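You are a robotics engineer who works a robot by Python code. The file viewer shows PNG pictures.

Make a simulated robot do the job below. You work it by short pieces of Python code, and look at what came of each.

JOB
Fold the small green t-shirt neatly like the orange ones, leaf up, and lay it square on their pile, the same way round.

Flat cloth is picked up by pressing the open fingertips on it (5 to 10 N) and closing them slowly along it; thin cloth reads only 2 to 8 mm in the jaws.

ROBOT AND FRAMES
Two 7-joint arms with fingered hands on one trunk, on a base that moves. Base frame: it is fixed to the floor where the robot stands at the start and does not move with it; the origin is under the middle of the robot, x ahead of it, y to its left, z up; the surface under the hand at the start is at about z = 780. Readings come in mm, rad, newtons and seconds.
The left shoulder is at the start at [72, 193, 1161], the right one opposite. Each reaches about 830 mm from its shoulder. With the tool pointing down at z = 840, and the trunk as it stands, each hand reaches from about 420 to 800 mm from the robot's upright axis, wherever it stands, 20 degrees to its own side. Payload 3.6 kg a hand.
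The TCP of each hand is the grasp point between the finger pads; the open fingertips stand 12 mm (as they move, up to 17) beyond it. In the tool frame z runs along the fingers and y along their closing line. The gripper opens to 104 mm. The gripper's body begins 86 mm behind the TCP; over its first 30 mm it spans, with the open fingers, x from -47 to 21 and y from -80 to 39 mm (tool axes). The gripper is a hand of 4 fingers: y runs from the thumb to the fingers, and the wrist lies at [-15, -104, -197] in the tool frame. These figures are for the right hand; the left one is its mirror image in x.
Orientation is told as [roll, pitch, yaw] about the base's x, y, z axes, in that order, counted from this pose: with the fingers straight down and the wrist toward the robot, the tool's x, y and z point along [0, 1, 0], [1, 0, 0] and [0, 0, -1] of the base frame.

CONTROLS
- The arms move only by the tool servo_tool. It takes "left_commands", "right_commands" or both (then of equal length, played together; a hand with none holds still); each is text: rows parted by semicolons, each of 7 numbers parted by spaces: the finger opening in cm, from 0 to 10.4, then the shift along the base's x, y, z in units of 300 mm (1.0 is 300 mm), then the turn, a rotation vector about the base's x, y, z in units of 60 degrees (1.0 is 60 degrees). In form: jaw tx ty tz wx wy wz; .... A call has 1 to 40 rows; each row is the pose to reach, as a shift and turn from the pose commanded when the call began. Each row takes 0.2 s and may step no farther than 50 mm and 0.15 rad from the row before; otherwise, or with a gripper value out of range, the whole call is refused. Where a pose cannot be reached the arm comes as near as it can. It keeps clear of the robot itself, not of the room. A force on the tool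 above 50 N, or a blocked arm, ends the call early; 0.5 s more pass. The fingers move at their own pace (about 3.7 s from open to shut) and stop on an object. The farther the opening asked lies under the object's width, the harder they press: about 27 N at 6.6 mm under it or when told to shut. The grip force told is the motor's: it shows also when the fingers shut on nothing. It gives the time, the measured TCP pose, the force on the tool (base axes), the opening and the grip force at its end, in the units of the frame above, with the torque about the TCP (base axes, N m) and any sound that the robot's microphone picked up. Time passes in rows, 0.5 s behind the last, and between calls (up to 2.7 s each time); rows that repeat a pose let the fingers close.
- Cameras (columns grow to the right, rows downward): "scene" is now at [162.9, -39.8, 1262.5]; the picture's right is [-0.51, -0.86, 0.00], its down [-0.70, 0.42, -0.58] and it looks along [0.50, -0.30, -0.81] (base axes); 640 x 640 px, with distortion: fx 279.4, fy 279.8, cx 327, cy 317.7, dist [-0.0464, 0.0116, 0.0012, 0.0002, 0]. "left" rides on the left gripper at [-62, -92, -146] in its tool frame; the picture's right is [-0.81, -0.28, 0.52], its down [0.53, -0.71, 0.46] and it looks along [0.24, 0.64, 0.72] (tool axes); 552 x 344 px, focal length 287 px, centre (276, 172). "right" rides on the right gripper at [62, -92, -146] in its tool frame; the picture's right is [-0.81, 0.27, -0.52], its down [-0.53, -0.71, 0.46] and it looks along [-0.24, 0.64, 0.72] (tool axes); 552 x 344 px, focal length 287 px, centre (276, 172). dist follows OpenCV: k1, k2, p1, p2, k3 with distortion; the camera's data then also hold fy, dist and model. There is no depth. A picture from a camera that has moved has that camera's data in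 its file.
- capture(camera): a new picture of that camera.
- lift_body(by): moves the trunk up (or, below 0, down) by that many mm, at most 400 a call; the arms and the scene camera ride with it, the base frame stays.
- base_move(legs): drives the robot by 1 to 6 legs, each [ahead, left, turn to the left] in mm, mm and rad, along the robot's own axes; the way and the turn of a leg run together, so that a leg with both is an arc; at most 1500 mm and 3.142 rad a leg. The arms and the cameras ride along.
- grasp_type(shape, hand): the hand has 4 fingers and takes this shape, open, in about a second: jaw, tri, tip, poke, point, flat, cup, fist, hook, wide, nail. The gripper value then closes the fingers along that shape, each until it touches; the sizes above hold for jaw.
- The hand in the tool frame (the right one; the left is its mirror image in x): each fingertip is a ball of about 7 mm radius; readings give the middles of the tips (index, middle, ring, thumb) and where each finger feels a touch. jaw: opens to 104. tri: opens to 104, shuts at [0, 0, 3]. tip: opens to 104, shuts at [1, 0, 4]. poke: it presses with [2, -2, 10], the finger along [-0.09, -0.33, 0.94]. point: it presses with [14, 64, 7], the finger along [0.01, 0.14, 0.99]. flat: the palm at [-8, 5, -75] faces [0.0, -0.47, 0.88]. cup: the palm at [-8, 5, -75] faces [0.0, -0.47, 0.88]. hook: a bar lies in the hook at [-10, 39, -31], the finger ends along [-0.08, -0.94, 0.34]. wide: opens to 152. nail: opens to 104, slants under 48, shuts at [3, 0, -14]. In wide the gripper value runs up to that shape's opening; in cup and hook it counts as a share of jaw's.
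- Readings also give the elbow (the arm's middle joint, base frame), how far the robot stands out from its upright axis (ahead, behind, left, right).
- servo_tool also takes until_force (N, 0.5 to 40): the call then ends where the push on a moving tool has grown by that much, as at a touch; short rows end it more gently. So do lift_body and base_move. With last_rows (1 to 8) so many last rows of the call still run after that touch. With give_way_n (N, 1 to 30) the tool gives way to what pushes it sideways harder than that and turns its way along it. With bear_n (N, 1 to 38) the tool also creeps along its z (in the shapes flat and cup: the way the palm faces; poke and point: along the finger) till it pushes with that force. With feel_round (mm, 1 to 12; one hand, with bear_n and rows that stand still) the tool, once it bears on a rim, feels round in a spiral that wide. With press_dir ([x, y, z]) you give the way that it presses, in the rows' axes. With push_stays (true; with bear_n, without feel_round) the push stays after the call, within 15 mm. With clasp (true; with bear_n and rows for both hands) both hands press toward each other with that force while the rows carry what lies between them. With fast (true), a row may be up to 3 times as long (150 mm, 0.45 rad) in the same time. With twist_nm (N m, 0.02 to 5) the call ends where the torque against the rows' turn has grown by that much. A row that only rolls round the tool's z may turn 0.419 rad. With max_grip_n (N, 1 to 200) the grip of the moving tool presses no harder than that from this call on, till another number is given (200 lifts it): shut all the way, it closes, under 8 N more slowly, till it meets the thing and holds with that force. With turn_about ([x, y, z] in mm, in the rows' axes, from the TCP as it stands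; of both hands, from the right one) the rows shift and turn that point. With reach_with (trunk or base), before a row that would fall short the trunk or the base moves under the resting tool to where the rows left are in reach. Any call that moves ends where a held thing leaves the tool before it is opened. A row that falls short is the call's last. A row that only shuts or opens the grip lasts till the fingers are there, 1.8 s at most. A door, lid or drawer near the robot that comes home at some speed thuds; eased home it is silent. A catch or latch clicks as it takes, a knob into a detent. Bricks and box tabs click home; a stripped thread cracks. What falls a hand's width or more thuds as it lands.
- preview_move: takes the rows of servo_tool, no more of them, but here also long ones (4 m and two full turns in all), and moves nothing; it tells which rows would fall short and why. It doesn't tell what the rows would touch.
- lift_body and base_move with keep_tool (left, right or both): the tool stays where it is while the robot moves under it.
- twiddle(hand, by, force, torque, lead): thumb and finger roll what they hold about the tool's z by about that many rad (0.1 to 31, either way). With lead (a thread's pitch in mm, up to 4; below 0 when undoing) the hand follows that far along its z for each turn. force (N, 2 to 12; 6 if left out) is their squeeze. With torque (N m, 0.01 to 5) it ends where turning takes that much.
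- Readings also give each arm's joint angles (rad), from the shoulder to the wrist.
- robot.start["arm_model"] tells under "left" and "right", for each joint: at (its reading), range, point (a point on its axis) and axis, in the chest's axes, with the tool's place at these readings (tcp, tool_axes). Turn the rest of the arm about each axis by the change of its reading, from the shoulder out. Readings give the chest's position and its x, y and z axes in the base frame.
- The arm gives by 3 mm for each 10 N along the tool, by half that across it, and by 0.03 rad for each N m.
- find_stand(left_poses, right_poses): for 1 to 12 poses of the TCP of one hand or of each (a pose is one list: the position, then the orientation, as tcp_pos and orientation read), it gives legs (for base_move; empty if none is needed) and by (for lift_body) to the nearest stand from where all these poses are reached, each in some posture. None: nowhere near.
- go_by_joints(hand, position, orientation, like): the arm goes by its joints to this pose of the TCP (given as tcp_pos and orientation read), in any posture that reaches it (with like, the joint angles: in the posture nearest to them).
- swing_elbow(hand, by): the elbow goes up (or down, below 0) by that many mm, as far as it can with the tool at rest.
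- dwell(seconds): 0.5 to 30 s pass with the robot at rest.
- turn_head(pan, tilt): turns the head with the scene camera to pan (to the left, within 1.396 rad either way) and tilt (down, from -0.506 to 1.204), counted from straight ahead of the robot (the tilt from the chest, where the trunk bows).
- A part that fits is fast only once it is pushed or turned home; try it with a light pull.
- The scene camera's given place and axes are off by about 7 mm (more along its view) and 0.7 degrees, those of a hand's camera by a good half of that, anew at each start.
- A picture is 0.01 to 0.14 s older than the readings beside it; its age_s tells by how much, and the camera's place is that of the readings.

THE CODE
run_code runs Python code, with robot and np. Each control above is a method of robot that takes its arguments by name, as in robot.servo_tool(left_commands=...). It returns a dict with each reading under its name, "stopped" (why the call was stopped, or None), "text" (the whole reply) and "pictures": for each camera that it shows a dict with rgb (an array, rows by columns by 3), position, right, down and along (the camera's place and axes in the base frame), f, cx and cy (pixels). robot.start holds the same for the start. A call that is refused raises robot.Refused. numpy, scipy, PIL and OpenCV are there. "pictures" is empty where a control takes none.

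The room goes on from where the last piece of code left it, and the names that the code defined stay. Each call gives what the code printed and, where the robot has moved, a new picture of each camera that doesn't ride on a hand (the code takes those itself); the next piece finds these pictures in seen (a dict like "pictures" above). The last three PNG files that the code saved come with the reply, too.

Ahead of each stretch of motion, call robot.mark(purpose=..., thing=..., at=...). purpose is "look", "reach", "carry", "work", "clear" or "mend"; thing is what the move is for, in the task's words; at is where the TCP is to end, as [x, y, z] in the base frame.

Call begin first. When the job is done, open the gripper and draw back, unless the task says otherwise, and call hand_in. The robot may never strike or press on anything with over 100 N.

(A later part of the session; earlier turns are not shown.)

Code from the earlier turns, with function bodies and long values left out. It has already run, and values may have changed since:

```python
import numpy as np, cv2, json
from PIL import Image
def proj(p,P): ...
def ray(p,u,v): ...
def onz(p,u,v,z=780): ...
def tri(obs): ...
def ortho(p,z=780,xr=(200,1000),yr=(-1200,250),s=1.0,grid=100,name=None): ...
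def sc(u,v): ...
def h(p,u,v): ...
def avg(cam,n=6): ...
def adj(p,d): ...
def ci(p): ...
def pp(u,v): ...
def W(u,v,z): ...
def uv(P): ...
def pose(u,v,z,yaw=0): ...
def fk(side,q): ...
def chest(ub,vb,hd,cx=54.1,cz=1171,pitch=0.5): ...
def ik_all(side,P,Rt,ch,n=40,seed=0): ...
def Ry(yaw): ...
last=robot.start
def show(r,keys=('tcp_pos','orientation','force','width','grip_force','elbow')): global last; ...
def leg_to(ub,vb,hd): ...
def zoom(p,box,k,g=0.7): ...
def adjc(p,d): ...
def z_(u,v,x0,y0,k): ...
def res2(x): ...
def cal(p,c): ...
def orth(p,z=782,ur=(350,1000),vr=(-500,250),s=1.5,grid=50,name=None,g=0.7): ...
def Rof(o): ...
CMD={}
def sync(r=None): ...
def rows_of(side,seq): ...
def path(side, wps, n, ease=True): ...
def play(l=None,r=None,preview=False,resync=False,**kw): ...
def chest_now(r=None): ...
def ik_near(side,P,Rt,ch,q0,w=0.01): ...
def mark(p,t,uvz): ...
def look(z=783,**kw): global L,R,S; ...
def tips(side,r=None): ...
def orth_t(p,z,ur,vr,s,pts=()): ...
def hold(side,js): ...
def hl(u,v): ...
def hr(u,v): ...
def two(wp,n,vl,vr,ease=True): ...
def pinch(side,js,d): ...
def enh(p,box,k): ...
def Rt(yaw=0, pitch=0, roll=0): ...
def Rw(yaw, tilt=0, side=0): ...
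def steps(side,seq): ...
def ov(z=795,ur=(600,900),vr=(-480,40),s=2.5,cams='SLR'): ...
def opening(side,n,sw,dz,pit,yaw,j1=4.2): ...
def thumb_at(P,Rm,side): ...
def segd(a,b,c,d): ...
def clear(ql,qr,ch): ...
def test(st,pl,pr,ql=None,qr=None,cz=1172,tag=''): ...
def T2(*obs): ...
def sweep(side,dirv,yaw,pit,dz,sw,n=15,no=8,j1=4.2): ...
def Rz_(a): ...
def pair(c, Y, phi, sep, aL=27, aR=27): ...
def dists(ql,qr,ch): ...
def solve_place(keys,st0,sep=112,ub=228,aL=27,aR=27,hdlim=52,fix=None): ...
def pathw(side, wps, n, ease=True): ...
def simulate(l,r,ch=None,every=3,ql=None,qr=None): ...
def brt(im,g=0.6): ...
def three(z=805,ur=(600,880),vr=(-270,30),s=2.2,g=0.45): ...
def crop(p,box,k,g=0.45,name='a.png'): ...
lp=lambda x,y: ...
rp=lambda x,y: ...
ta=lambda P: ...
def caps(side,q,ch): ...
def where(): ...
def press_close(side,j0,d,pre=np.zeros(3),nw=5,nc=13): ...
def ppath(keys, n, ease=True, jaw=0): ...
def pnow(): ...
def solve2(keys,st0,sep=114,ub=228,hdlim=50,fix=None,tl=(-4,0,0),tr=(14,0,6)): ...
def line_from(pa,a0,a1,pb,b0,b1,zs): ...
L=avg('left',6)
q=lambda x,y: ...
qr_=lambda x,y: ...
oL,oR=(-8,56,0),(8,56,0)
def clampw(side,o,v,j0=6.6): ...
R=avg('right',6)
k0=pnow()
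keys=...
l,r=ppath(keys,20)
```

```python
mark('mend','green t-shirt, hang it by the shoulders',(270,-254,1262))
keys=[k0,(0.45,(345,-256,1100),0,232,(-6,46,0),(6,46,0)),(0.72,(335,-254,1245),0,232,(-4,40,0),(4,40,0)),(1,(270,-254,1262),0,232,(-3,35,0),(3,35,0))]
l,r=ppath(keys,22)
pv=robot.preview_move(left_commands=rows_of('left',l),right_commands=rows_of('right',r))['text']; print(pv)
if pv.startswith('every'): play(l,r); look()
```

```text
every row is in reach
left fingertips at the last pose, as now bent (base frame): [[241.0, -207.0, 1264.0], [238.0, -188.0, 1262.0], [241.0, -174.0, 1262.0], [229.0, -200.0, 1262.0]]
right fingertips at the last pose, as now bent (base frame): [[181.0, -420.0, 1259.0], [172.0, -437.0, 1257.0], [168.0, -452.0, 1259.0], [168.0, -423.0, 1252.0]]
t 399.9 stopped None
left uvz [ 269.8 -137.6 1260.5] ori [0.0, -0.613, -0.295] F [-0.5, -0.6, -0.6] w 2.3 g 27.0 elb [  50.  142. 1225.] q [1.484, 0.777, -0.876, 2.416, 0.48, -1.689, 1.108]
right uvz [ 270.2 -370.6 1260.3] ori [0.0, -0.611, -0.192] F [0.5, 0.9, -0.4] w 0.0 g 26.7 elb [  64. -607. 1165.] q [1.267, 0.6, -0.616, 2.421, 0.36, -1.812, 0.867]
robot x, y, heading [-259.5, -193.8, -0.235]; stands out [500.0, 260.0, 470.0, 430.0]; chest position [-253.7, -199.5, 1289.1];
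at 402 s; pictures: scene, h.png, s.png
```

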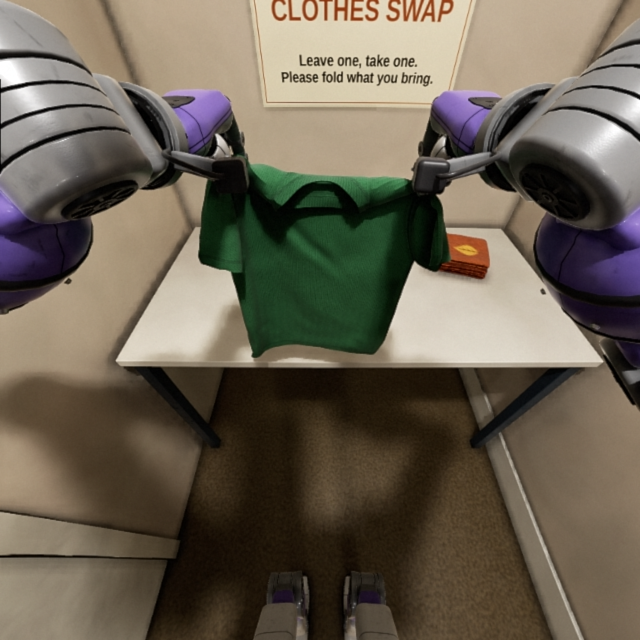

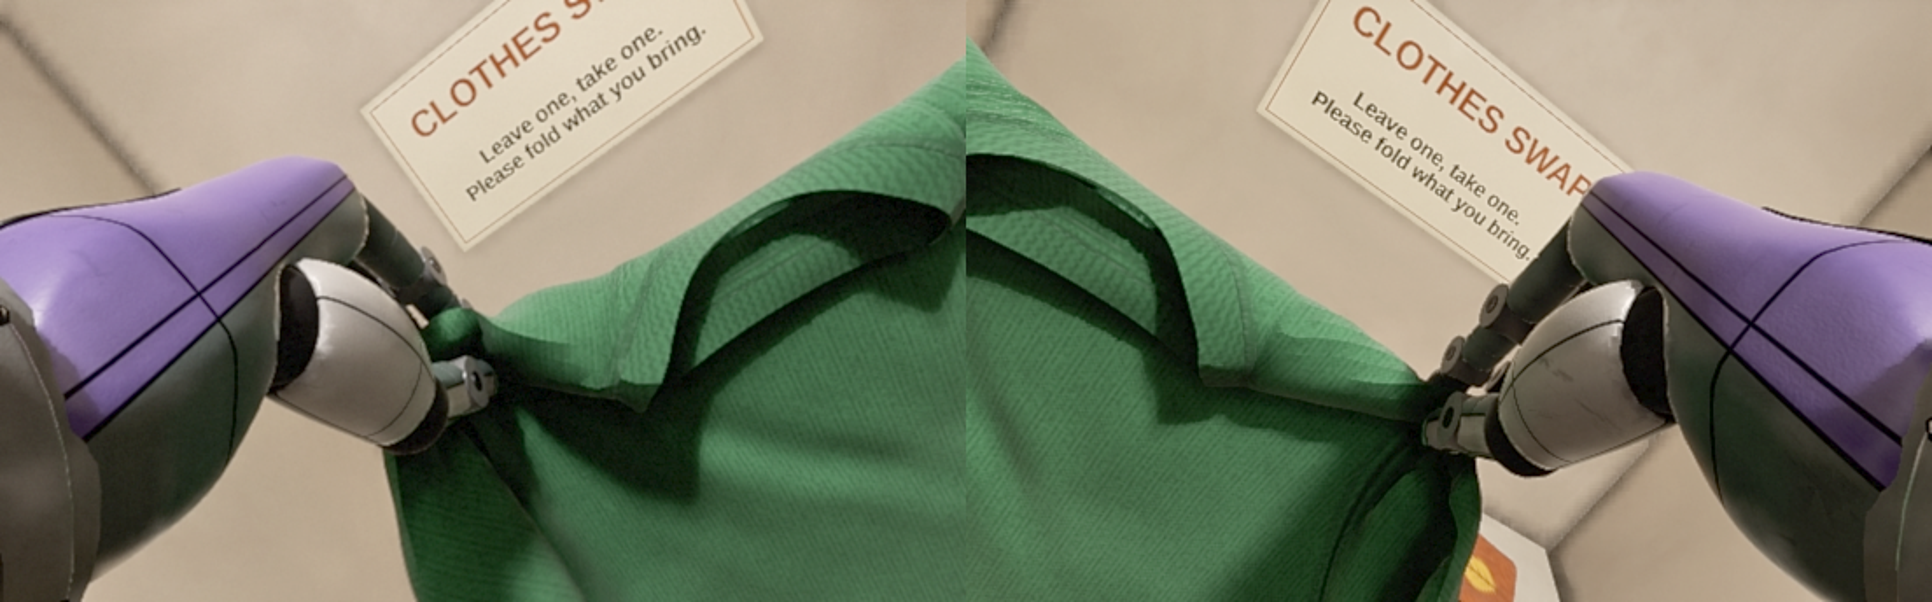

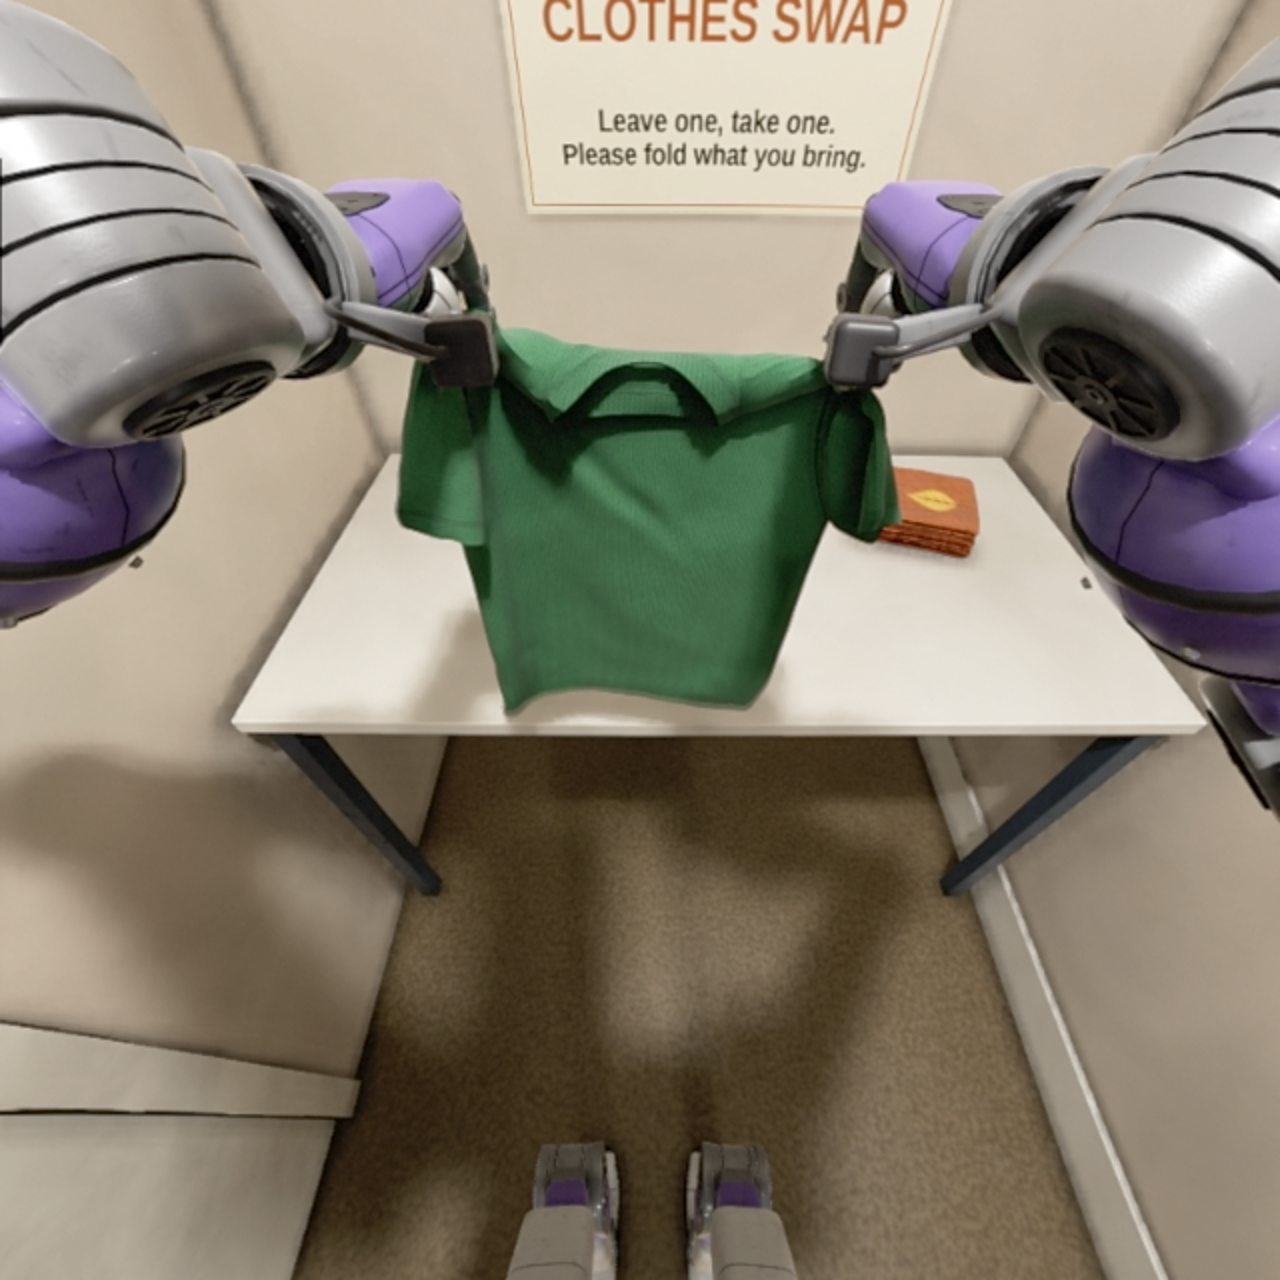

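```python
mark('mend','green t-shirt, draw it face down over the table edge',(750,-254,835))
k0=pnow()
keys=[k0,(0.42,(255,-254,1050),0,232,(-6,38,0),(6,38,0)),(0.72,(320,-254,905),0,232,(-8,36,0),(8,36,0)),(1,(435,-254,850),0,232,(-8,30,0),(8,30,0))]
l,r=ppath(keys,24); print(steps('left',l)); simulate(l,r,every=4)
pv=robot.preview_move(left_commands=rows_of('left',l),right_commands=rows_of('right',r))['text']; print(pv)
if pv.startswith('every'):
    play(l,r); S0=avg('scene',2); crop(S0,(220,260,450,450),5,name='b.png')
    if last['right_grip_force']>20:
        r=robot.base_move(legs=[leg_to(108,-250,0)]); show(r); sync(); where(); print(pnow())
    look(); S=avg('scene',8); Image.fromarray(orth(cal(S,'scene'),790,(280,880),(-560,60),1.8,g=0.45)).save('a.png')
```

```text
(np.float64(31.05866583267462), 0.01572814394118268)
0 0.0 [ 1.5  0.8 -0.9  2.4  0.5 -1.7  1.1] 0.0 [ 1.2  0.6 -0.6  2.4  0.3 -1.8  0.9] arm-arm 88 cam/cam vl 199 vr -666 umax 319 zmin 1104
4 0.0 [ 1.3  0.9 -1.   2.5  0.2 -1.6  1.2] 0.008 [ 1.   0.7 -0.7  2.5  0.1 -1.6  0.9] arm-arm 94 cam/cam vl 216 vr -689 umax 310 zmin 1061
8 0.0 [ 1.   0.9 -1.2  2.4 -0.2 -1.3  1.3] 0.0 [ 0.7  0.8 -0.8  2.5 -0.2 -1.3  1. ] arm-arm 103 cam/cam vl 227 vr -708 umax 306 zmin 1026
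12 0.0 [ 0.8  0.9 -1.3  2.2 -0.5 -1.1  1.5] 0.0 [ 0.5  0.8 -0.9  2.2 -0.4 -1.   1.2] arm-arm 114 cam/cam vl 217 vr -702 umax 324 zmin 1003
16 0.0 [ 0.9  0.7 -1.3  1.8 -0.6 -0.8  1.6] 0.0 [ 0.6  0.6 -0.9  1.8 -0.5 -0.7  1.3] arm-arm 119 cam/cam vl 180 vr -665 umax 383 zmin 930
20 0.0 [ 1.   0.6 -1.3  1.4 -0.5 -0.6  1.6] 0.0 [ 0.7  0.5 -0.9  1.4 -0.5 -0.5  1.3] arm-arm 118 cam/cam vl 138 vr -627 umax 449 zmin 903
23 0.0 [ 1.   0.5 -1.3  1.2 -0.4 -0.5  1.6] 0.0 [ 0.9  0.4 -1.   1.2 -0.4 -0.5  1.3] arm-arm 117 cam/cam vl 110 vr -603 umax 488 zmin 899
every row is in reach
left fingertips at the last pose, as now bent (base frame): [[400.0, -248.0, 851.0], [399.0, -229.0, 850.0], [403.0, -214.0, 850.0], [389.0, -240.0, 850.0]]
right fingertips at the last pose, as now bent (base frame): [[341.0, -459.0, 846.0], [333.0, -477.0, 845.0], [330.0, -492.0, 847.0], [328.0, -463.0, 840.0]]
t 407.2 stopped None
left uvz [ 434.5 -137.7  849. ] ori [0.0, -0.527, -0.382] F [-1.2, -0.3, -0.6] w 1.7 g 26.8 elb [  31.   54. 1085.] q [1.031, 0.463, -1.292, 1.15, -0.435, -0.515, 1.611]
right uvz [ 435.1 -370.1  848.5] ori [-0.002, -0.524, -0.105] F [0.3, 0.9, -0.1] w 0.0 g 27.1 elb [  10. -547. 1055.] q [0.871, 0.405, -0.965, 1.157, -0.38, -0.459, 1.276]
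robot x, y, heading [-259.5, -193.8, -0.235]; stands out [670.0, 260.0, 380.0, 370.0]; chest position [-254.1, -199.4, 1289.6]; 
t 410.9 stopped None
left uvz [ 748.6 -145.3  848.3] ori [0.0, -0.522, -0.393] F [-0.4, -0.5, -0.2] w 1.7 g 27.0 elb [ 347.   50. 1086.] q [1.035, 0.461, -1.295, 1.147, -0.424, -0.515, 1.606]
right uvz [ 746.1 -377.8  848.2] ori [-0.002, -0.524, -0.117] F [0.4, 1.1, -0.7] w 0.0 g 26.9 elb [ 318. -550. 1055.] q [0.869, 0.405, -0.965, 1.159, -0.382, -0.461, 1.276]
robot x, y, heading [39.4, -273.8, -0.247]; stands out [670.0, 260.0, 380.0, 370.0]; chest position [49.3, -274.9, 1289.6]; 
base [ 104. -256.    0.] -0.3
(0, (np.float64(747.3233510872601), np.float64(-261.54359850645903), np.float64(848.25)), np.float64(-0.625742769583951), 232.52720270970445, (np.float64(-8.0), np.float64(29.9), np.float64(-0.0)), (np.float64(7.8), np.float64(30.0), np.float64(-0.1)))
at 411 s; pictures: scene, h.png, s.png, a.png
```

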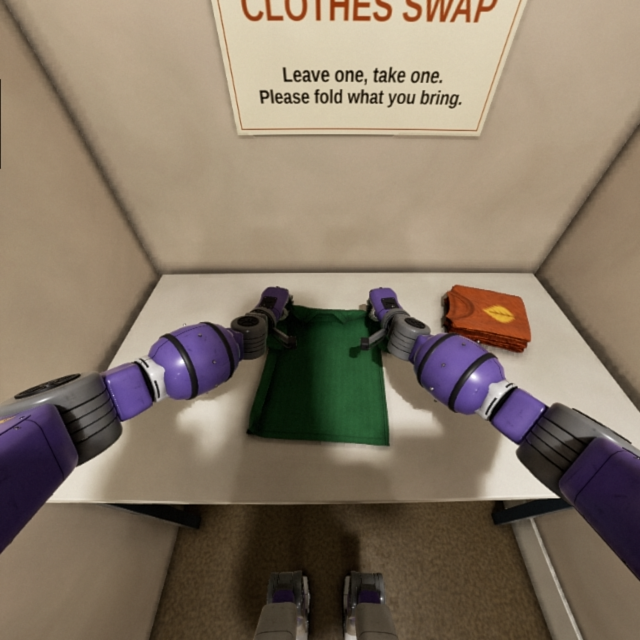

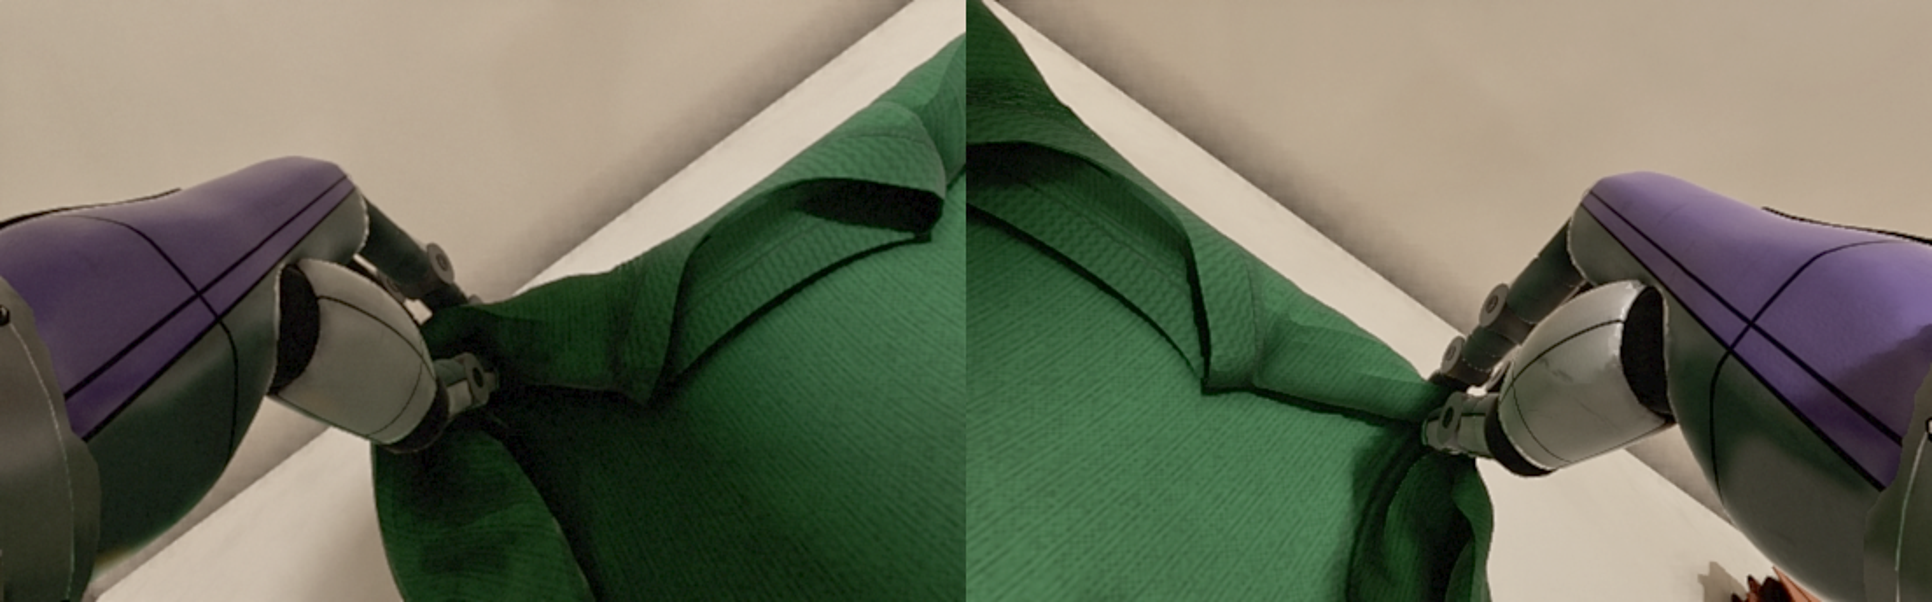

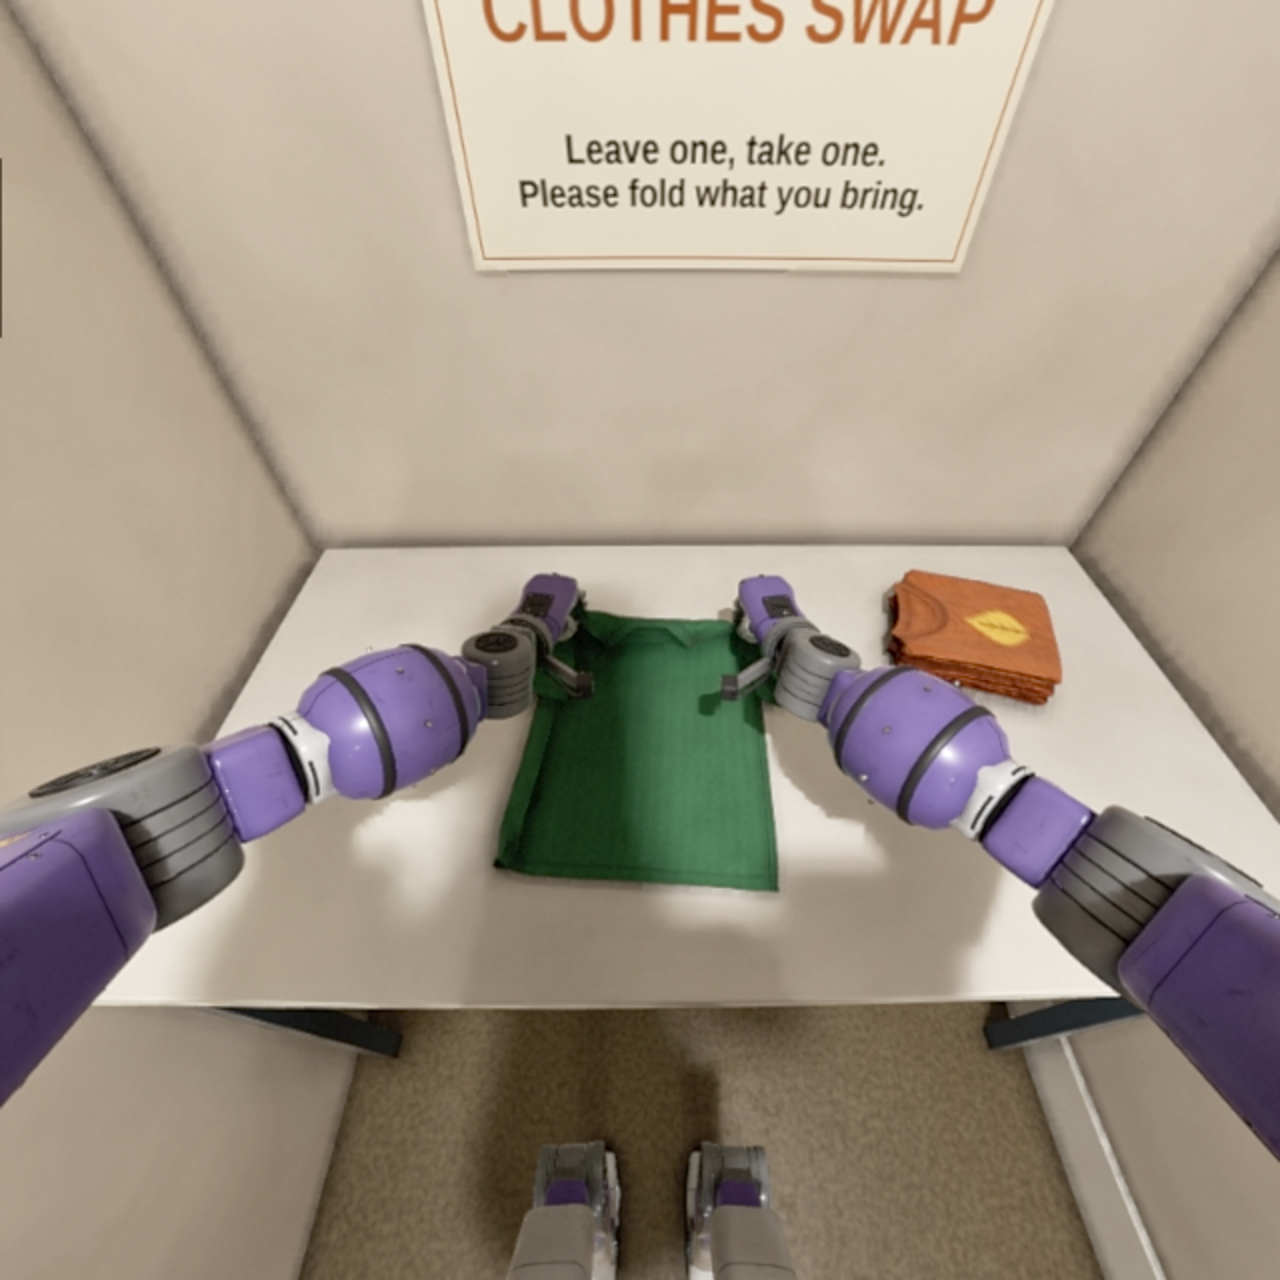

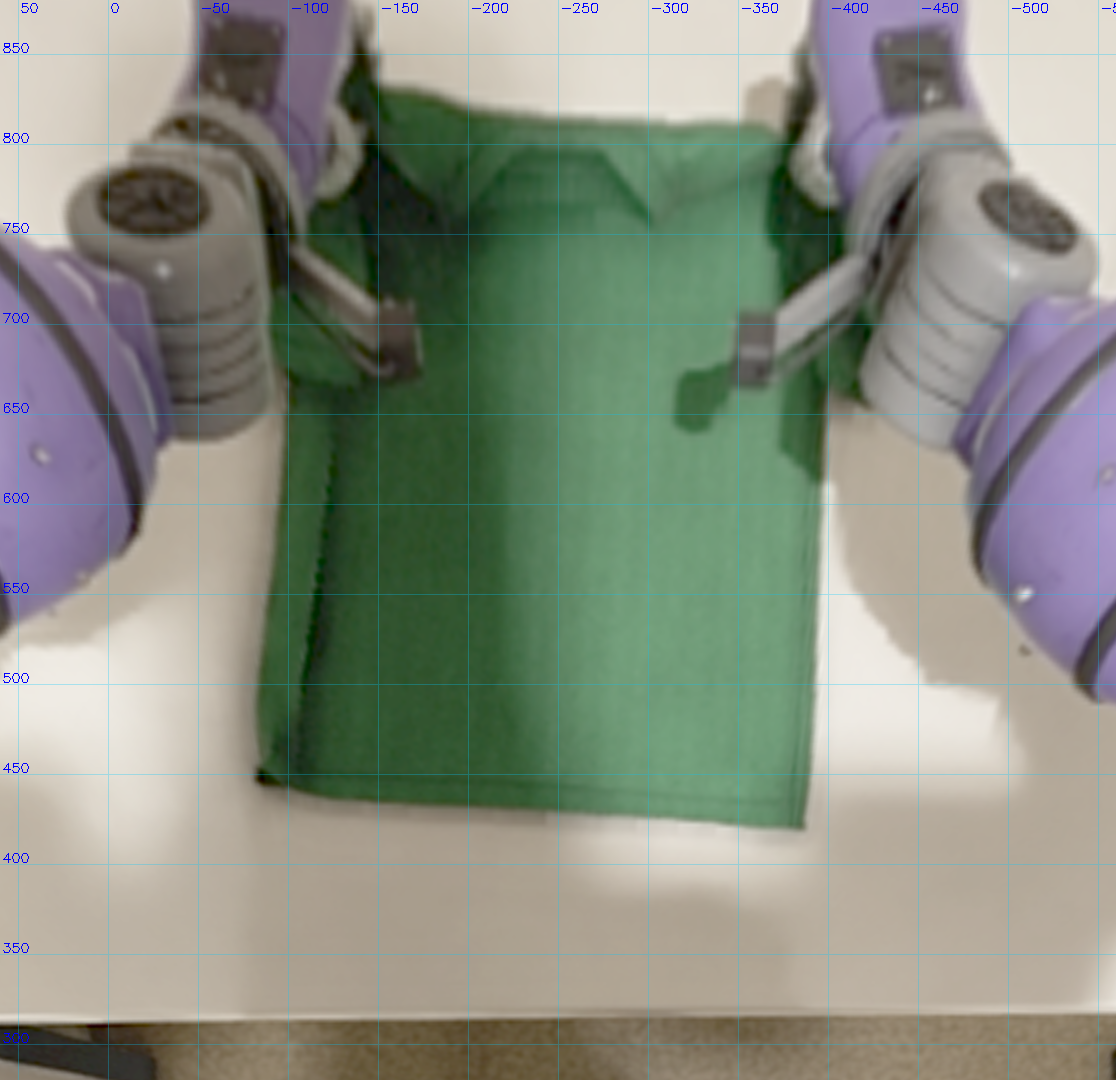

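```python
mark('mend','green t-shirt, set the shoulders down',(780,-260,802))
r=robot.lift_body(by=-110,keep_tool='both'); show(r); sync(); print(r['chest axes'])
k0=pnow(); print(k0)
l=pathw('left',[(0,(0,0,0),(-8.6,30,0),0),(1,(772,-143,803),(-8,12,0),0)],7)
r=pathw('right',[(0,(0,0,0),(7.2,30,0),0),(1,(783,-377,802),(8,12,0),0)],7)
c0=dict(CMD); CMD['left']=l[-1][:2]; CMD['right']=r[-1][:2]
l+=pathw('left',[(0,(0,0,0),(-8,12,0),0.5),(0.45,(793,-143,805),(-8,8,0),3.6),(0.8,(835,-143,806),(-8,8,0),3.6),(1,(848,-140,850),(-8,8,0),3.6)],16,ease=False)
r+=pathw('right',[(0,(0,0,0),(8,12,0),0.5),(0.45,(804,-377,805),(8,8,0),3.6),(0.8,(840,-377,806),(8,8,0),3.6),(1,(850,-380,850),(8,8,0),3.6)],16,ease=False)
CMD.update(c0); print(steps('left',l)); simulate(l,r,every=4)
pv=robot.preview_move(left_commands=rows_of('left',l),right_commands=rows_of('right',r))['text']; print(pv)
```

```text
t 413.1 stopped None
left uvz [ 748.6 -145.2  849.6] ori [0.0, -0.525, -0.393] F [-0.8, -0.4, -0.5] w 1.7 g 27.0 elb [ 381.  119. 1008.] q [1.386, 0.71, -1.274, 1.728, -0.068, -0.846, 1.325]
right uvz [ 746.  -377.8  849.8] ori [-0.002, -0.527, -0.117] F [0.3, 1.2, -0.2] w 0.0 g 26.5 elb [ 350. -616.  964.] q [1.157, 0.639, -0.951, 1.738, -0.052, -0.845, 1.059]
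robot x, y, heading [39.8, -273.9, -0.247]; stands out [670.0, 260.0, 450.0, 440.0]; chest position [92.8, -285.9, 1172.0]; 
[[0.8514, -0.215, -0.4785], [0.2449, 0.9696, 0.0], [0.4639, -0.1172, 0.8781]]
(0, (np.float64(747.26280731779), np.float64(-261.50706835482566), np.float64(849.7)), np.float64(-0.6434089864185353), 232.64909198189446, (np.float64(-8.0), np.float64(30.1), np.float64(0.0)), (np.float64(7.8), np.float64(30.2), np.float64(-0.1)))
(np.float64(19.272752021697347), 0.05590191245344968)
0 0.0 [ 1.4  0.7 -1.3  1.7 -0.  -0.8  1.3] 0.0 [ 1.2  0.6 -1.   1.7  0.  -0.8  1. ] arm-arm 116 cam/cam vl 171 vr -668 umax 804 zmin 898
4 0.0 [ 1.5  0.6 -1.4  1.5  0.3 -0.8  1.1] 0.0 [ 1.3  0.5 -1.   1.5  0.3 -0.9  0.8] arm-arm 111 cam/cam vl 149 vr -644 umax 829 zmin 893
8 0.0 [ 1.6  0.6 -1.4  1.4  0.5 -0.8  1. ] 0.0 [ 1.4  0.5 -1.1  1.3  0.5 -0.9  0.7] arm-arm 108 cam/cam vl 133 vr -627 umax 842 zmin 893
12 0.0 [ 1.6  0.5 -1.4  1.3  0.6 -0.8  0.9] 0.0 [ 1.5  0.4 -1.1  1.2  0.5 -0.9  0.7] arm-arm 107 cam/cam vl 120 vr -614 umax 855 zmin 898
16 0.0 [ 1.6  0.4 -1.4  1.1  0.7 -0.8  0.8] 0.0 [ 1.5  0.4 -1.1  1.   0.6 -0.8  0.6] arm-arm 106 cam/cam vl 99 vr -594 umax 878 zmin 899
20 0.0 [ 1.7  0.4 -1.4  0.9  0.8 -0.7  0.7] 0.0 [ 1.6  0.3 -1.1  0.9  0.7 -0.8  0.5] arm-arm 107 cam/cam vl 73 vr -573 umax 901 zmin 909
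22 0.0 [ 1.7  0.4 -1.4  0.9  0.8 -0.8  0.6] 0.0 [ 1.6  0.3 -1.1  0.9  0.7 -0.8  0.5] arm-arm 112 cam/cam vl 78 vr -579 umax 906 zmin 944
every row is in reach
left fingertips at the last pose, as now bent (base frame): [[798.0, -353.0, 846.0], [797.0, -331.0, 849.0], [802.0, -316.0, 849.0], [790.0, -343.0, 850.0]]
right fingertips at the last pose, as now bent (base frame): [[740.0, -567.0, 845.0], [731.0, -586.0, 846.0], [730.0, -601.0, 848.0], [725.0, -571.0, 844.0]]
at 413 s; pictures: scene
```

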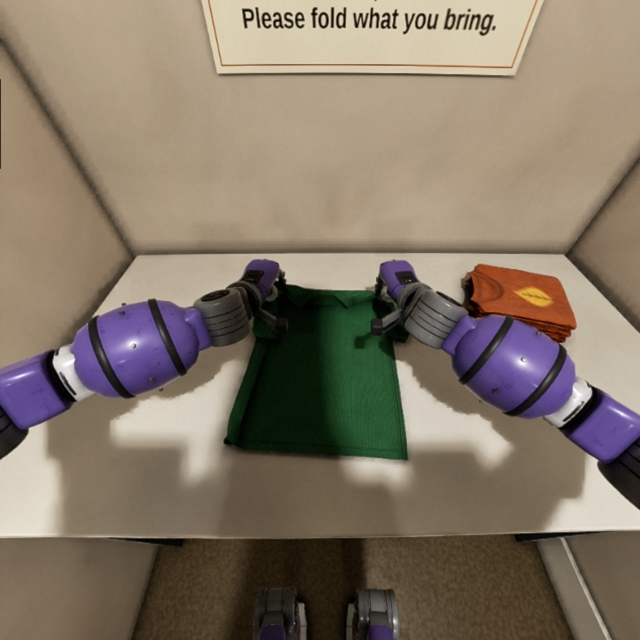

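```python
l=pathw('left',[(0,(0,0,0),(-8.6,30,0),0),(1,(770,-143,803),(-10,18,0),0)],6)
r=pathw('right',[(0,(0,0,0),(7.2,30,0),0),(1,(780,-377,802),(10,18,0),0)],6)
c0=dict(CMD); CMD['left']=l[-1][:2]; CMD['right']=r[-1][:2]
l+=pathw('left',[(0,(0,0,0),(-10,18,0),0.5),(0.3,(786,-146,810),(-12,18,0),3.6),(0.55,(780,-197,809),(-20,18,0),3.6),(0.88,(858,-200,807),(-20,18,0),3.6),(1,(864,-195,850),(-20,18,0),3.6)],26,ease=False)
r+=pathw('right',[(0,(0,0,0),(10,18,0),0.5),(0.3,(796,-374,810),(12,18,0),3.6),(0.55,(786,-322,809),(20,18,0),3.6),(0.88,(860,-320,807),(20,18,0),3.6),(1,(864,-325,850),(20,18,0),3.6)],26,ease=False)
CMD['left']=l[-1][:2]; CMD['right']=r[-1][:2]
l+=pathw('left',[(0,(0,0,0),(-20,18,0),3.6),(1,(770,-90,930),(-35,12,0),4.2)],8)
r+=pathw('right',[(0,(0,0,0),(20,18,0),3.6),(1,(770,-430,930),(35,12,0),4.2)],8)
CMD.update(c0); print(len(l),steps('left',l)); simulate(l,r,every=4)
pv=robot.preview_move(left_commands=rows_of('left',l),right_commands=rows_of('right',r))['text']; print(pv)
if pv.startswith('every'):
    play(l,r); look(); S=avg('scene',8); Image.fromarray(orth(cal(S,'scene'),786,(330,930),(-560,60),1.8,g=0.45)).save('a.png')
```

```text
40 (np.float64(25.00418826306072), 0.04350615258454647)
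0 0.0 [ 1.4  0.7 -1.3  1.7 -0.  -0.8  1.3] 0.0 [ 1.2  0.6 -1.   1.7 -0.  -0.8  1. ] arm-arm 118 cam/cam vl 172 vr -669 umax 805 zmin 897
4 0.0 [ 1.5  0.6 -1.4  1.5  0.2 -0.8  1.2] 0.0 [ 1.3  0.6 -1.   1.5  0.3 -0.8  0.9] arm-arm 123 cam/cam vl 153 vr -648 umax 831 zmin 881
8 0.0 [ 1.5  0.6 -1.4  1.4  0.3 -0.7  1.1] 0.0 [ 1.4  0.5 -1.1  1.4  0.3 -0.7  0.8] arm-arm 125 cam/cam vl 144 vr -640 umax 845 zmin 882
12 0.0 [ 1.5  0.6 -1.4  1.4  0.3 -0.7  1.1] 0.0 [ 1.4  0.5 -1.1  1.3  0.4 -0.7  0.8] arm-arm 128 cam/cam vl 142 vr -637 umax 852 zmin 886
16 0.0 [ 1.6  0.6 -1.4  1.4  0.4 -0.6  1. ] 0.0 [ 1.4  0.5 -1.1  1.3  0.4 -0.7  0.7] arm-arm 102 cam/cam vl 133 vr -631 umax 847 zmin 885
20 0.0 [ 1.6  0.5 -1.4  1.4  0.4 -0.6  1. ] 0.0 [ 1.4  0.5 -1.1  1.3  0.5 -0.7  0.7] arm-arm 70 cam/cam vl 120 vr -621 umax 844 zmin 885
24 0.0 [ 1.6  0.4 -1.5  1.1  0.6 -0.5  0.9] 0.0 [ 1.5  0.4 -1.2  1.1  0.6 -0.6  0.5] arm-arm 67 cam/cam vl 88 vr -591 umax 882 zmin 884
28 0.0 [ 1.7  0.3 -1.6  0.8  0.9 -0.4  0.6] 0.0 [ 1.6  0.2 -1.2  0.8  0.8 -0.4  0.3] arm-arm 66 cam/cam vl 45 vr -552 umax 917 zmin 883
32 0.0 [ 1.8  0.4 -1.6  1.   1.  -0.4  0.6] 0.0 [ 1.6  0.3 -1.2  1.   0.9 -0.6  0.3] arm-arm 93 fing/fing vl 77 vr -586 umax 913 zmin 934
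36 0.0 [ 1.9  0.7 -1.6  1.3  1.3 -0.5  0.2] 0.0 [ 1.7  0.6 -1.2  1.3  1.2 -0.7  0.1] arm-arm 204 fing/fing vl 163 vr -669 umax 860 zmin 986
39 0.0 [ 1.9  0.8 -1.6  1.4  1.5 -0.6 -0. ] 0.0 [ 1.7  0.8 -1.2  1.4  1.3 -0.8 -0.1] arm-arm 272 fing/fing vl 200 vr -705 umax 827 zmin 1017
every row is in reach
left fingertips at the last pose, as now bent (base frame): [[728.0, -289.0, 927.0], [736.0, -268.0, 929.0], [748.0, -257.0, 929.0], [724.0, -276.0, 931.0]]
right fingertips at the last pose, as now bent (base frame): [[647.0, -594.0, 925.0], [648.0, -614.0, 926.0], [653.0, -629.0, 928.0], [636.0, -604.0, 923.0]]
t 421.9 stopped None
left uvz [769.8 -89.9 929.2] ori [-0.004, -0.209, -0.85] F [-1.5, -0.5, 0.0] w 41.8 g 0.1 elb [ 410.  145. 1136.] q [1.957, 0.82, -1.597, 1.421, 1.513, -0.597, 0.002]
right uvz [ 769.4 -430.   928.7] ori [0.002, -0.208, 0.368] F [0.6, 0.6, 0.0] w 40.0 g 0.1 elb [ 401. -651. 1085.] q [1.686, 0.784, -1.162, 1.403, 1.354, -0.801, -0.089]
robot x, y, heading [39.8, -273.9, -0.247]; stands out [730.0, 260.0, 470.0, 470.0]; chest position [92.6, -285.9, 1173.0];
at 422 s; pictures: scene, h.png, s.png, a.png
```

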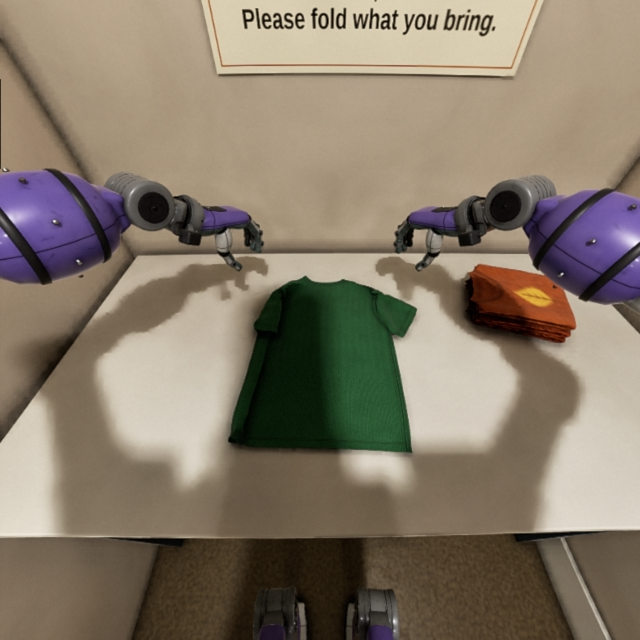

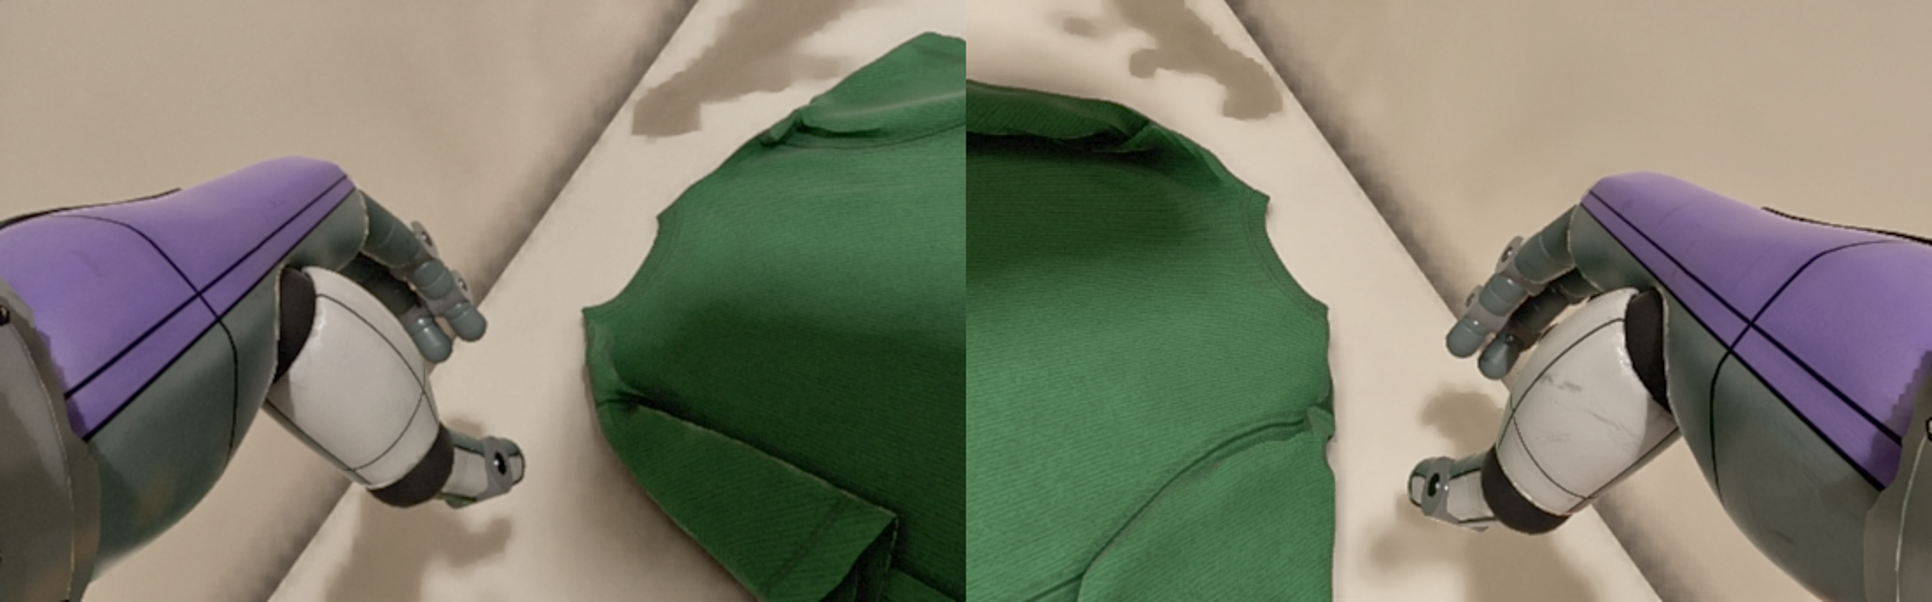

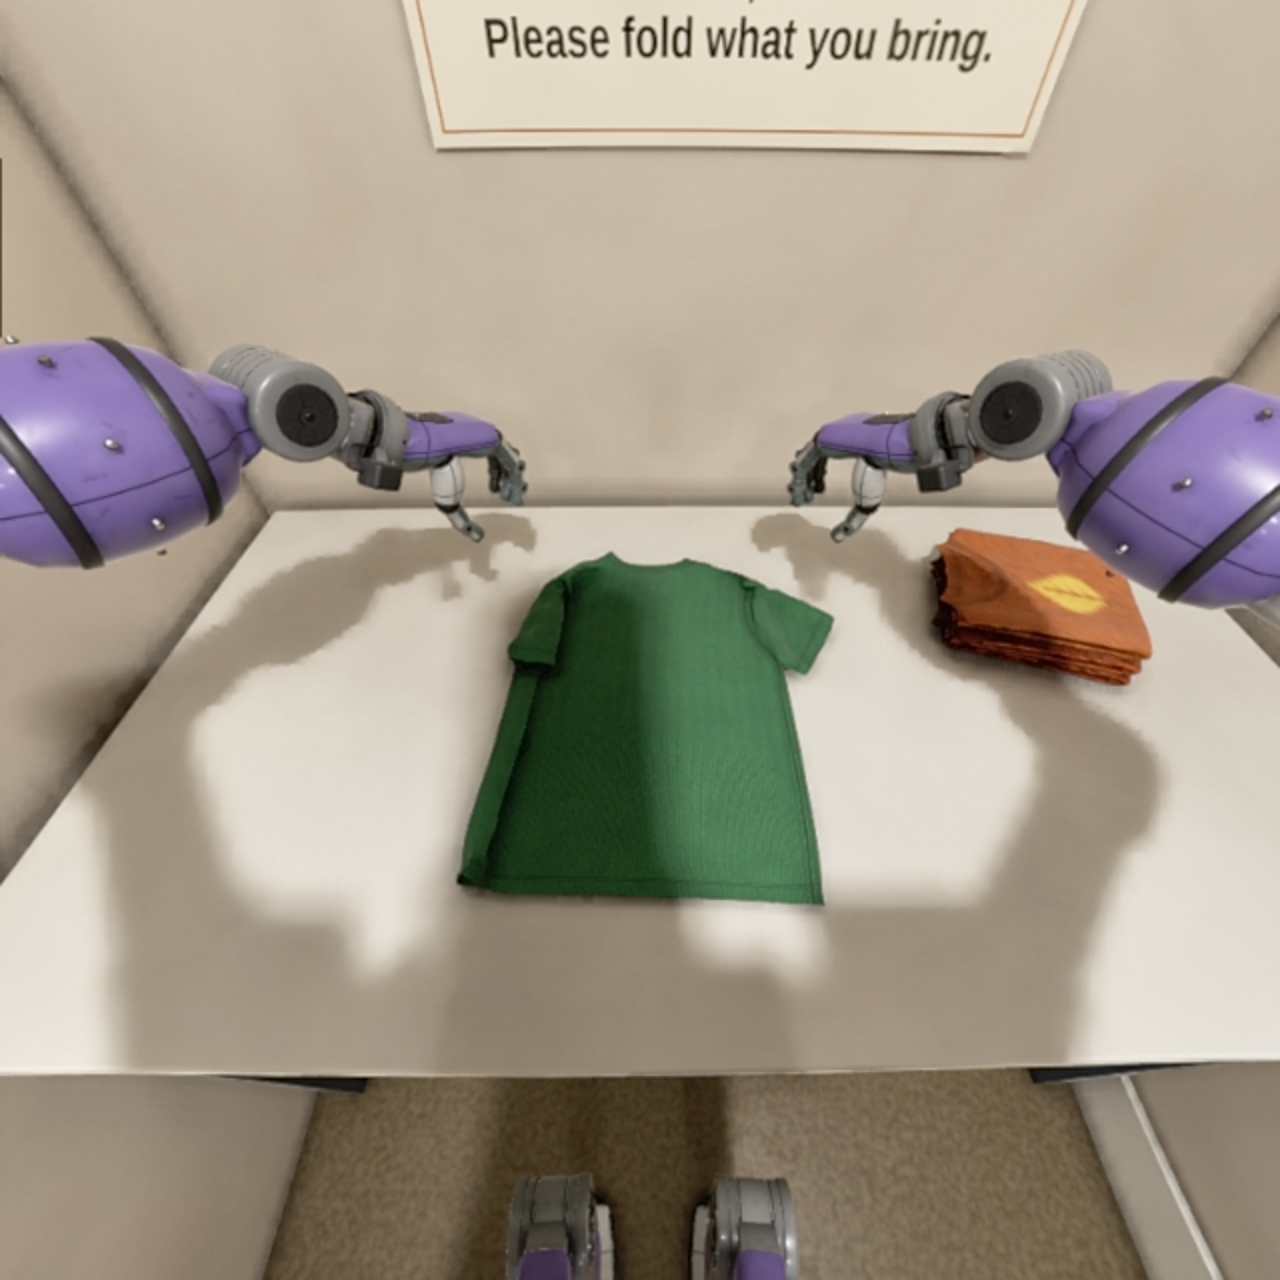

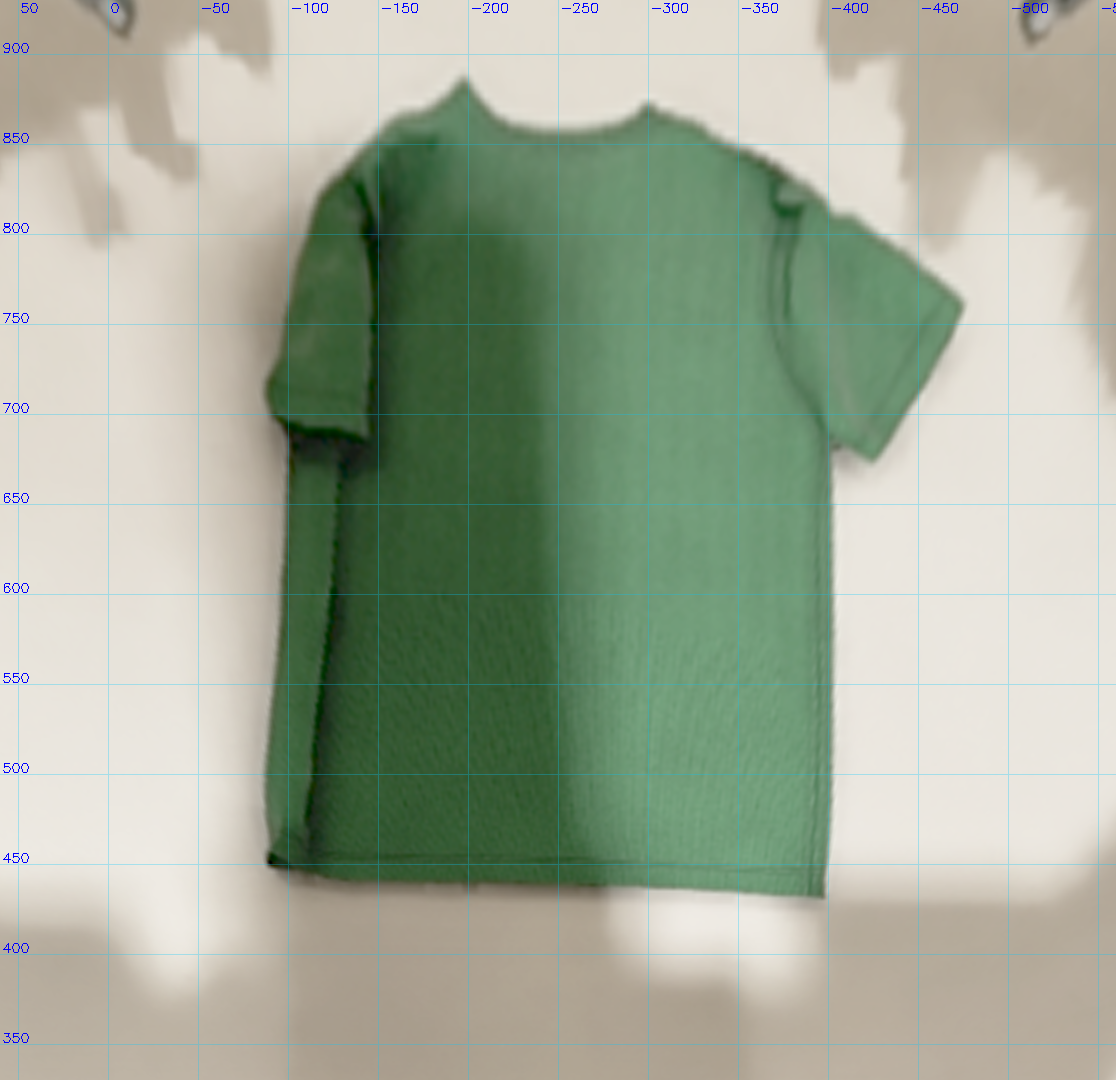

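```python
Sc,Lc,Rc_=cal(S,'scene'),cal(L,'left'),cal(R,'right')
print('cuff top corner',T2((Sc,278,333),(Lc,893/1.75,517/1.75)))
print('shoulder',T2((Sc,283,290),(Lc,640/1.75,405/1.75)))
print('neckL',T2((Lc,583/1.75,311/1.75),(Rc_,(1269-966)/1.75,198/1.75)),'neckR',T2((Lc,657/1.75,216/1.75),(Rc_,(1327-966)/1.75,306/1.75)))
ql=np.array(last['left_joint angles']); qr=np.array(last['right_joint angles'])
for st in [(104,-256,0),(150,-256,-15),(170,-180,-20),(150,-200,-15),(120,-200,-20)]:
    a,b=test(st,((695,-140,825),Rt(-85,5,0)),((462,-100,797),Rt(85,0,0)),ql,qr,tag='grip')
    test(st,((765,-297,812),Rt(-30,10,0)),((460,-205,800),Rt(85,0,0)),a,b,tag=' end')
crop(S,(220,260,330,460),6,name='a.png')
```

```text
cuff top corner (array([ 675. , -149. ,  797.7]), array([1.2, 1.2]))
shoulder (array([ 786.3, -148.4,  817.7]), array([5.9, 5.9]))
neckL (array([ 874.6, -200.9,  794. ]), array([0.6, 0.6])) neckR (array([ 871.8, -302.3,  786.2]), array([0.1, 0.1]))
grip (104, -256, 0) L 0.0 [ 1.7  0.6 -1.3  1.1  2.  -1.1 -1.2] [ 433.   85. 1063.] R 0.0 [ 1.5  0.2 -1.5  1.8  1.  -1.   0.1] [ 437. -493.  995.] arm-arm 125 cam/palm vl 140 vr -548 umax 754 zmin 902
 end (104, -256, 0) L 0.0 [ 1.4  0.2 -1.   1.2  0.6 -0.9  0.3] [433. -28. 987.] R 0.0 [ 1.5  0.6 -1.5  2.1  1.  -0.9 -0. ] [ 410. -594. 1013.] arm-arm 53 fore/palm vl 27 vr -649 umax 822 zmin 903
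grip (150, -256, -15) L 0.0 [ 1.6  1.2 -1.4  1.6  2.1 -0.8 -1.1] [ 473.  141. 1099.] R 0.0 [ 1.5 -0.  -1.6  1.8  1.  -1.   0. ] [ 428. -492.  989.] arm-arm 125 cam/palm vl 196 vr -547 umax 754 zmin 902
 end (150, -256, -15) L 0.0 [ 1.2  0.6 -0.9  1.7  0.5 -1.   0.6] [491.  23. 971.] R 0.0 [ 1.5  0.3 -1.6  2.   1.  -1.  -0.1] [ 403. -593. 1001.] arm-arm 77 fore/palm vl 78 vr -648 umax 822 zmin 903
grip (170, -180, -20) L 0.0 [ 1.7  1.2 -1.6  1.8  1.9 -0.7 -0.8] [ 524.  192. 1107.] R 0.0 [ 1.5  0.1 -1.6  2.   1.  -1.  -0. ] [ 409. -489.  986.] arm-arm 125 cam/palm vl 247 vr -544 umax 754 zmin 902
 end (170, -180, -20) L 0.0 [ 1.3  0.6 -1.1  1.7  0.4 -1.1  0.9] [550.  55. 985.] R 0.0 [ 1.5  0.5 -1.6  2.1  1.1 -0.9 -0.2] [ 364. -581. 1011.] arm-arm 86 cam/wrist vl 110 vr -636 umax 822 zmin 903
grip (150, -200, -15) L 0.0 [ 1.7  1.  -1.5  1.6  1.9 -0.8 -0.9] [ 496.  172. 1092.] R 0.0 [ 1.5  0.2 -1.6  1.9  1.  -1.  -0. ] [ 416. -490.  989.] arm-arm 125 cam/palm vl 227 vr -545 umax 754 zmin 902
 end (150, -200, -15) L 0.0 [ 1.3  0.5 -1.   1.6  0.4 -1.   0.7] [511.  36. 976.] R 0.0 [ 1.5  0.5 -1.6  2.1  1.1 -0.9 -0.2] [ 376. -585. 1011.] arm-arm 85 fore/palm vl 91 vr -640 umax 822 zmin 903
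grip (120, -200, -20) L 0.0 [ 1.6  1.1 -1.4  1.5  2.  -0.8 -1. ] [ 484.  157. 1095.] R 0.0 [ 1.5  0.  -1.6  1.7  1.1 -1.  -0.2] [ 379. -481. 1001.] arm-arm 125 cam/palm vl 212 vr -536 umax 754 zmin 902
 end (120, -200, -20) L 0.0 [ 1.3  0.6 -1.   1.6  0.4 -1.   0.7] [500.  30. 983.] R 0.0 [ 1.6  0.4 -1.6  1.9  1.3 -0.9 -0.3] [ 343. -572. 1015.] arm-arm 82 fore/palm vl 85 vr -627 umax 822 zmin 903
at 422 s; pictures: a.png
```

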